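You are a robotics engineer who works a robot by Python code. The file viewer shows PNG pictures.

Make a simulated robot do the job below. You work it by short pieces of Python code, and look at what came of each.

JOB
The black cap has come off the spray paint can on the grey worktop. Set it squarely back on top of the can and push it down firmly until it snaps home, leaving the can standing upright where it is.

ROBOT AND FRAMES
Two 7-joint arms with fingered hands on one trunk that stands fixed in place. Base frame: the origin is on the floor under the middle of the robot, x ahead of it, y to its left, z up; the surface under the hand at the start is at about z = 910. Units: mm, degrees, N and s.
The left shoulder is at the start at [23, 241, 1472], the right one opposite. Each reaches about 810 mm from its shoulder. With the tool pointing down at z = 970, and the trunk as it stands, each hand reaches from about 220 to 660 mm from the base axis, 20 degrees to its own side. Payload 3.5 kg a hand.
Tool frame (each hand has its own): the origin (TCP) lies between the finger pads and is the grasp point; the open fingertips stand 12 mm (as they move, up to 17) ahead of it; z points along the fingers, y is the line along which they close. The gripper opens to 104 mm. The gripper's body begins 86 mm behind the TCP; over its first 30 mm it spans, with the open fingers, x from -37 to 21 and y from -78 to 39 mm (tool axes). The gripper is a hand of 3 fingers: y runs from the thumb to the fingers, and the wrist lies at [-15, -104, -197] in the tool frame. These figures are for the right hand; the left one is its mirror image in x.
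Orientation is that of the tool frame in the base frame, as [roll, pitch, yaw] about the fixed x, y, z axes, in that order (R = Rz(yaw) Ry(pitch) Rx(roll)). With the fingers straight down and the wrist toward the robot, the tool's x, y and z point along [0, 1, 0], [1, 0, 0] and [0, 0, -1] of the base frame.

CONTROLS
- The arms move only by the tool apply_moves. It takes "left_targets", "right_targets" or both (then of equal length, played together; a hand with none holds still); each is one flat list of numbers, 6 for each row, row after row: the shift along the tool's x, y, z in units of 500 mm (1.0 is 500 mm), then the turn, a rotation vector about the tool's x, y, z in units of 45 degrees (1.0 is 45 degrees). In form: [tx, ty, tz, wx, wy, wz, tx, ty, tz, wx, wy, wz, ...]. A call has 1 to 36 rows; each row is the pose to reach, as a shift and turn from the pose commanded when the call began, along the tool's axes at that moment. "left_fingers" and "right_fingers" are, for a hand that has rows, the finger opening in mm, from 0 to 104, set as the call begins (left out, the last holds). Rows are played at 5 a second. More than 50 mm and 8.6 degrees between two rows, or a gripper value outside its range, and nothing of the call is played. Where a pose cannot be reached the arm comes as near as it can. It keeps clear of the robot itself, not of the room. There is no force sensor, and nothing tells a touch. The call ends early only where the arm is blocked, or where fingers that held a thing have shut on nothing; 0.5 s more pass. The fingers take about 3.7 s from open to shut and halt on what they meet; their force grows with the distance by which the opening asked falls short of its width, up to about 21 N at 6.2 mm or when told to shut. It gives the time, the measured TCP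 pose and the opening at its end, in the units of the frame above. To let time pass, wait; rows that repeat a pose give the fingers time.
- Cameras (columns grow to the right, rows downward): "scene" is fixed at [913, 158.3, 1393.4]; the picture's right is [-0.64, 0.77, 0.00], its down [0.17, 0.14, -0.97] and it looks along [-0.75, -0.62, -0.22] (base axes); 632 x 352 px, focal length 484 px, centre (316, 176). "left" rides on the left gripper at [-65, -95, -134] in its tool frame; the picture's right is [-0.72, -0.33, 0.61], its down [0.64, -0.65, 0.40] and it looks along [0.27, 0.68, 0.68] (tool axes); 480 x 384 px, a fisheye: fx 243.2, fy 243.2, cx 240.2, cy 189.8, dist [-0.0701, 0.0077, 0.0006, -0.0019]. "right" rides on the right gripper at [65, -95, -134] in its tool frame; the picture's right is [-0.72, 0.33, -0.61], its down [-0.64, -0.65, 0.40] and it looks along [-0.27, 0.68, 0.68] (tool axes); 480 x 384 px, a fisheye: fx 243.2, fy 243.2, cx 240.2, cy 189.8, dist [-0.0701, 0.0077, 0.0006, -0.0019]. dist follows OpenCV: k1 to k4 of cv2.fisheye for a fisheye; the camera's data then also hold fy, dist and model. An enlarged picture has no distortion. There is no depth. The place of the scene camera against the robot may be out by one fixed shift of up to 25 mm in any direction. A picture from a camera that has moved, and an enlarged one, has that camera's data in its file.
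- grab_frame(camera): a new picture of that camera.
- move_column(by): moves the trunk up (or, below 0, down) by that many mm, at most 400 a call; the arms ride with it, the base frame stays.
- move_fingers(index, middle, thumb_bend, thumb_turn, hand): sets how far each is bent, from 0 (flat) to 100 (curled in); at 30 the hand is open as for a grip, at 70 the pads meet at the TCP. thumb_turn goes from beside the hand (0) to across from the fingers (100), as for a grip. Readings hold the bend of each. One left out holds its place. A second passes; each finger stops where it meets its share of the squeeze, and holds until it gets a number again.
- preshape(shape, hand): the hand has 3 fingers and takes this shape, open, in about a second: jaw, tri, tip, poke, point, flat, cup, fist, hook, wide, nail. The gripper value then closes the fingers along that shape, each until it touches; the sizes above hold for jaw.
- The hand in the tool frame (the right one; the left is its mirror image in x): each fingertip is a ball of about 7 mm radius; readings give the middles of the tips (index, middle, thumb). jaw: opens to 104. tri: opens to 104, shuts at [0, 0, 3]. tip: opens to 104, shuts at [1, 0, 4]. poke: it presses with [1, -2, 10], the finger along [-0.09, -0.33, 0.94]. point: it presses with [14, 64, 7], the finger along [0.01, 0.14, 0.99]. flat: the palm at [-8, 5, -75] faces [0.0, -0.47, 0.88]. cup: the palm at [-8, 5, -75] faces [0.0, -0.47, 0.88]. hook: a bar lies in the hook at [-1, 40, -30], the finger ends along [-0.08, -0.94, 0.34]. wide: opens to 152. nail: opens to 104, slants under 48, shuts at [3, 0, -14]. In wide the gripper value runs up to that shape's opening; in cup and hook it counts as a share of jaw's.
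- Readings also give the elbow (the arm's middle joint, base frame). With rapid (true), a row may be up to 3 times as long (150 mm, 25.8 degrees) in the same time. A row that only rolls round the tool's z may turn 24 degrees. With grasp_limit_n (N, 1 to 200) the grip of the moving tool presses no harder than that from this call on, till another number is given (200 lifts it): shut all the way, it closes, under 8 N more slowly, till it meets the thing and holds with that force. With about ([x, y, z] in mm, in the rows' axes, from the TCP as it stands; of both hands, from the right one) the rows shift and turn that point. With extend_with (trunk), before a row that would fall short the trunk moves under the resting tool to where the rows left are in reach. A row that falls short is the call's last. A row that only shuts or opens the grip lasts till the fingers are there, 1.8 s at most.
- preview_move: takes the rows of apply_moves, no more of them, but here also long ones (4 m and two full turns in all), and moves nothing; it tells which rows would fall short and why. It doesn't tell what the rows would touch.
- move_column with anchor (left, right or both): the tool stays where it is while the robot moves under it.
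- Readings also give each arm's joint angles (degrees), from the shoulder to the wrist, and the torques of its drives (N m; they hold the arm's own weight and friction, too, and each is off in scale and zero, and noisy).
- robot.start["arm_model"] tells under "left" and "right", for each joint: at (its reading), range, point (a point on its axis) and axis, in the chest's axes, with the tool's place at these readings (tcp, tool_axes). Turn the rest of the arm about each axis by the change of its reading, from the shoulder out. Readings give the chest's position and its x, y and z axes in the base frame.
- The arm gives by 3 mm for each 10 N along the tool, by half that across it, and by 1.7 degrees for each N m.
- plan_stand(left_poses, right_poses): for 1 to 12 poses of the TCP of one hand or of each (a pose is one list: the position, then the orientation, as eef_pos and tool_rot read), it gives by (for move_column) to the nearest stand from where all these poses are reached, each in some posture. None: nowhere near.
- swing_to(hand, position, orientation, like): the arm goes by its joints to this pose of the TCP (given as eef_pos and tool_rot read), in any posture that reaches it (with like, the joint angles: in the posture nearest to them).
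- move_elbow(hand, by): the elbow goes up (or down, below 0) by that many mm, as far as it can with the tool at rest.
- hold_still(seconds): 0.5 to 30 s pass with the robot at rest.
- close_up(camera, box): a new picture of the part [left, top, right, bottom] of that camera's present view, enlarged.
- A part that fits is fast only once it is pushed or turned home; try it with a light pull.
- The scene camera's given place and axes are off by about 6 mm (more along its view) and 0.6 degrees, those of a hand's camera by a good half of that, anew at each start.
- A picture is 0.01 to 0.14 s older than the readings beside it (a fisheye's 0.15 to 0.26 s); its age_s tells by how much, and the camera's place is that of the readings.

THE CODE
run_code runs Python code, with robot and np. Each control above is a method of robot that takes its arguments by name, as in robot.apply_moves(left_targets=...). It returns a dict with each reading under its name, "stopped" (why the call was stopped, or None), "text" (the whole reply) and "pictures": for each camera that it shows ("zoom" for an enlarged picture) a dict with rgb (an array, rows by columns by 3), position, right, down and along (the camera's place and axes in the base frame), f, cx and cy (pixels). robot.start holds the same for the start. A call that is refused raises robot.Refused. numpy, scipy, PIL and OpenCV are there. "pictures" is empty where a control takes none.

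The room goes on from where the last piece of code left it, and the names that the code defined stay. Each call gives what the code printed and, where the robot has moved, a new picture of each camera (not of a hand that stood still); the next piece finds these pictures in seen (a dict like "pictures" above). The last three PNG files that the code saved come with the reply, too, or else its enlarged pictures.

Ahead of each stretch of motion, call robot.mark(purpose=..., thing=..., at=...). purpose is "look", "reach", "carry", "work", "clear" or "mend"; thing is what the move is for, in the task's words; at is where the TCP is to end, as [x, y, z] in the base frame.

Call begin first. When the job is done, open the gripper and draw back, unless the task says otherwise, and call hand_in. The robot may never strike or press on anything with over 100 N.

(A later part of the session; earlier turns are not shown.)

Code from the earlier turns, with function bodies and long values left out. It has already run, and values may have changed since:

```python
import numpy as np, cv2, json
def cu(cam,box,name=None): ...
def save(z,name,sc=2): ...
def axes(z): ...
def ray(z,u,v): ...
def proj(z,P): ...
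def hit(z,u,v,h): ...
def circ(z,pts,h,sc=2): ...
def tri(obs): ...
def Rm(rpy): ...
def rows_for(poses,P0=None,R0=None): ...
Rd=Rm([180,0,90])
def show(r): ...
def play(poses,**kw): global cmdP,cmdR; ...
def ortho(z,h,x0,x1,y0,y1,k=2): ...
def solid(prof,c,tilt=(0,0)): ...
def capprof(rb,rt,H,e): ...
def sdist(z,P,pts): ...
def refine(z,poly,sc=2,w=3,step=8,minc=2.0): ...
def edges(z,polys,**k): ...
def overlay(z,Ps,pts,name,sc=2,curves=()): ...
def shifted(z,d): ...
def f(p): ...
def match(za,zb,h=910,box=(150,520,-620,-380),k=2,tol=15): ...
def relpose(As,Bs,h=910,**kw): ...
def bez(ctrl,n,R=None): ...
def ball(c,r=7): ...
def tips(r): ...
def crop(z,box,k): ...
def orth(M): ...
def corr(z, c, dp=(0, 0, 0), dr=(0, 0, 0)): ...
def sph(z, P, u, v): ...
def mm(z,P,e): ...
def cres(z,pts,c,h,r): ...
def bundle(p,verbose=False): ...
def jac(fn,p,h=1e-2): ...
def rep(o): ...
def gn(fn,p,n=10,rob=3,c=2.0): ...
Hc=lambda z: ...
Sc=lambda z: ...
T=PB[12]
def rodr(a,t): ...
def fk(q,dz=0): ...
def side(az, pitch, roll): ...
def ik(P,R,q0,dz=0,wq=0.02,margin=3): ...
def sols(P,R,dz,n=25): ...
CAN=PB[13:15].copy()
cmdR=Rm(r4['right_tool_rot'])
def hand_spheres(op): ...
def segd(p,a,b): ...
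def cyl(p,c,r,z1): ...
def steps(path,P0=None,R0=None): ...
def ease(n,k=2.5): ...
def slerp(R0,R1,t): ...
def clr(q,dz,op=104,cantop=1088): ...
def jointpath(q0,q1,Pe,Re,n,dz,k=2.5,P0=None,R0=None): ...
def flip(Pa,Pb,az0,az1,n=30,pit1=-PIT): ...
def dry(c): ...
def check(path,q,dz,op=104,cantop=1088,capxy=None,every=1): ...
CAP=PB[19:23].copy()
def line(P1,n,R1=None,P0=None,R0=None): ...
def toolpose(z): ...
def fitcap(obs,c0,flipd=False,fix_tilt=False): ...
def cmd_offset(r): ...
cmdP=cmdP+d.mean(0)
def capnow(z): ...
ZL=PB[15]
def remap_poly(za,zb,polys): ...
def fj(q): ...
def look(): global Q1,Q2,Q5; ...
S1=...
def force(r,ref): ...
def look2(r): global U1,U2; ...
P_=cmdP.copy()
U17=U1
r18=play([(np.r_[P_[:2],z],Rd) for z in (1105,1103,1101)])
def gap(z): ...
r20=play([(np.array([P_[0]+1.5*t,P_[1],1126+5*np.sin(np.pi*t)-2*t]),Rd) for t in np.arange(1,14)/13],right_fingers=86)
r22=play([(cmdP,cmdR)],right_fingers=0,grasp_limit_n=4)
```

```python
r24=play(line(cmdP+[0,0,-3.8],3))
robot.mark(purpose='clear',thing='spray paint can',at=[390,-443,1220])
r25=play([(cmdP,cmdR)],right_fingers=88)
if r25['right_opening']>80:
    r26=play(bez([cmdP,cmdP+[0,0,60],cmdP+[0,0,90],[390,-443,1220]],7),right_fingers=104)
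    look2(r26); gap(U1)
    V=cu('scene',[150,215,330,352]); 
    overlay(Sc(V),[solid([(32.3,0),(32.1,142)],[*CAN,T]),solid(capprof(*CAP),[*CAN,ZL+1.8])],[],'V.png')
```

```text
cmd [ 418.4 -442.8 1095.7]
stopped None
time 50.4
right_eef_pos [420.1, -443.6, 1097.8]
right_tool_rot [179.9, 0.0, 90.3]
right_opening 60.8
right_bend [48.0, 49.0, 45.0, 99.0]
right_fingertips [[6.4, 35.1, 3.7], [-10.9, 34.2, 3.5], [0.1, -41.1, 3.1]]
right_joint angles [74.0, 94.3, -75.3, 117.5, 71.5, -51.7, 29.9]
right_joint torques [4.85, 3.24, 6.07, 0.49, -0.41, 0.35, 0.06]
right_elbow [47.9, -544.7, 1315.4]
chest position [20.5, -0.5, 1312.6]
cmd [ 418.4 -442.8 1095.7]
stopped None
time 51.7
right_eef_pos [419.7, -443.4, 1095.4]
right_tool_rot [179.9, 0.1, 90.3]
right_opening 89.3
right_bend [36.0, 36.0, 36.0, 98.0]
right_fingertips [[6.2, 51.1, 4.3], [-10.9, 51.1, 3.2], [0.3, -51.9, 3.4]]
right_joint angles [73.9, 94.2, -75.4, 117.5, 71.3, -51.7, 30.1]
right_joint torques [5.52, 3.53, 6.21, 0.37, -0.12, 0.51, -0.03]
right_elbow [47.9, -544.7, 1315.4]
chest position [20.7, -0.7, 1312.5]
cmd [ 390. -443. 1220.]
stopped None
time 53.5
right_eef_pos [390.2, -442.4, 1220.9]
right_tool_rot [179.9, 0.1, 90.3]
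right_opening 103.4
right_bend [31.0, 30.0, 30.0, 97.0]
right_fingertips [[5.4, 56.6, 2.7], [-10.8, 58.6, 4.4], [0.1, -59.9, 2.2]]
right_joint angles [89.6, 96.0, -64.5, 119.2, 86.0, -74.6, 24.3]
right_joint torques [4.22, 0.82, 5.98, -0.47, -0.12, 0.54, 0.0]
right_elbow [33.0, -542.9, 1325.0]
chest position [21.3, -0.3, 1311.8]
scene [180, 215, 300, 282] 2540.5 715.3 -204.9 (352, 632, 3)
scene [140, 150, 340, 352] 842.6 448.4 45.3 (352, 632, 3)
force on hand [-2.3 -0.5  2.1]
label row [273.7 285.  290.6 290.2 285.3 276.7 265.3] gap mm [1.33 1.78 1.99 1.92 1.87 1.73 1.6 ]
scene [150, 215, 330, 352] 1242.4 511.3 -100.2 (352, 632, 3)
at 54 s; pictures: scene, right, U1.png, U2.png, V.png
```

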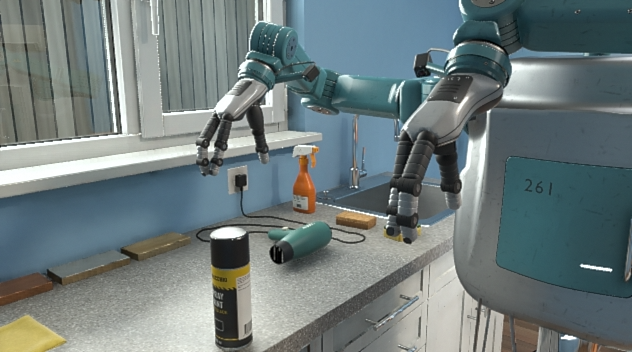

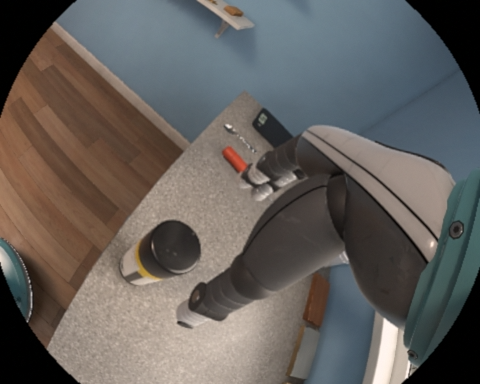

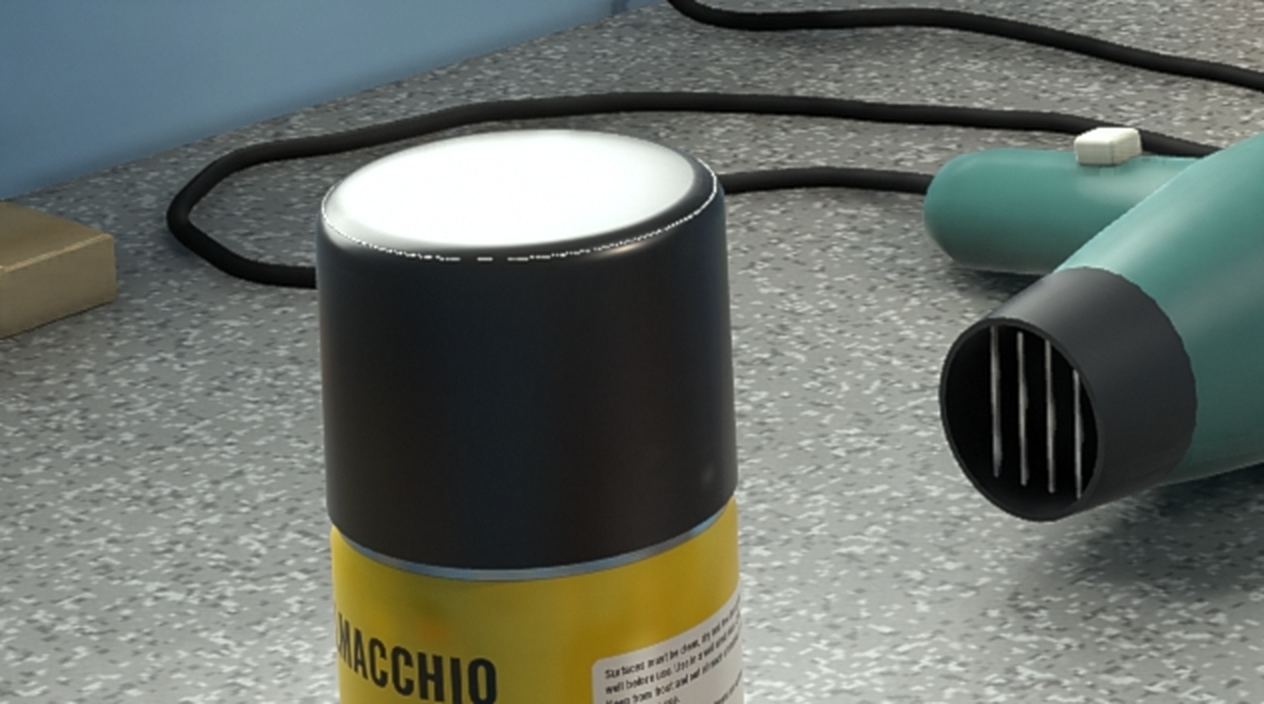

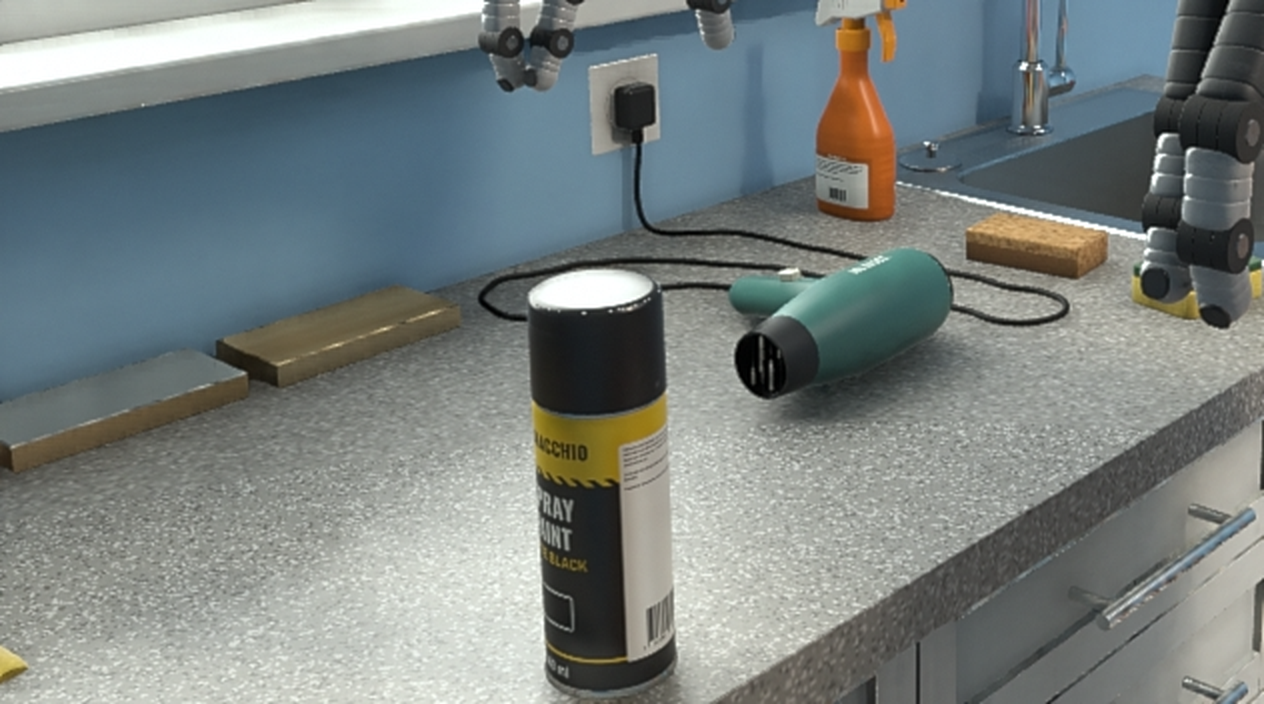

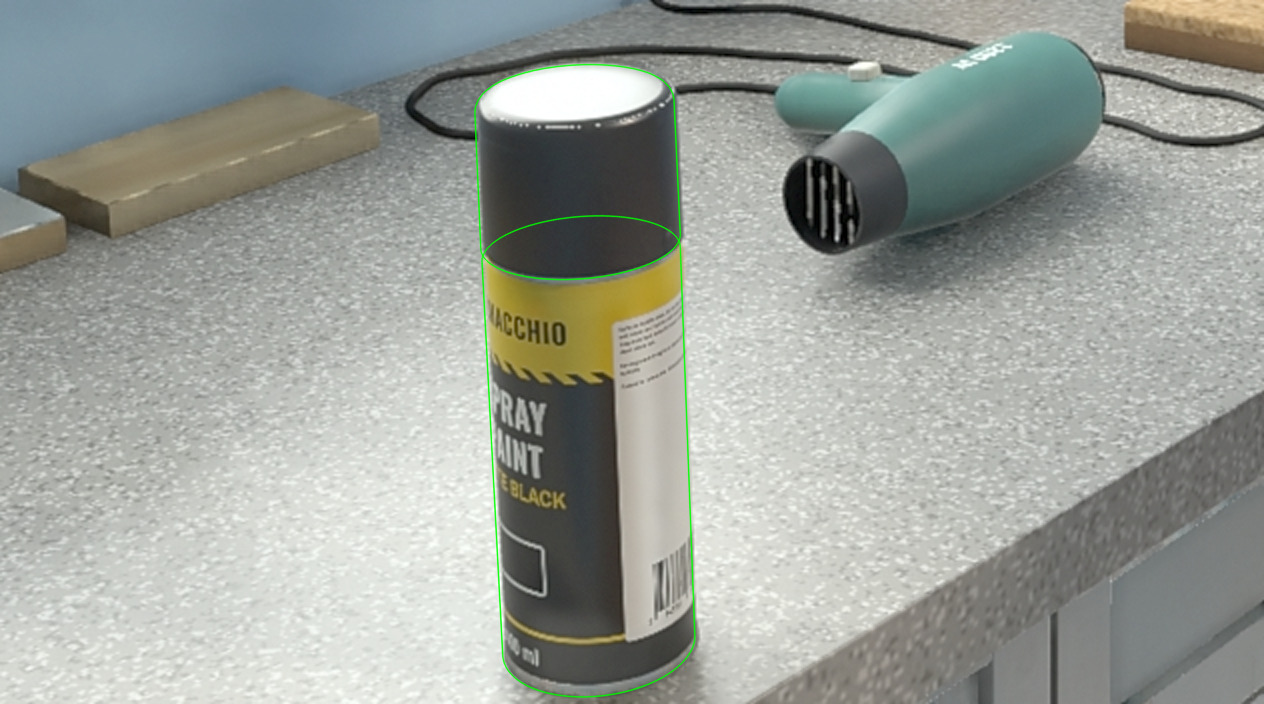

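Request:
hand_in()

```text
Handed in.
```

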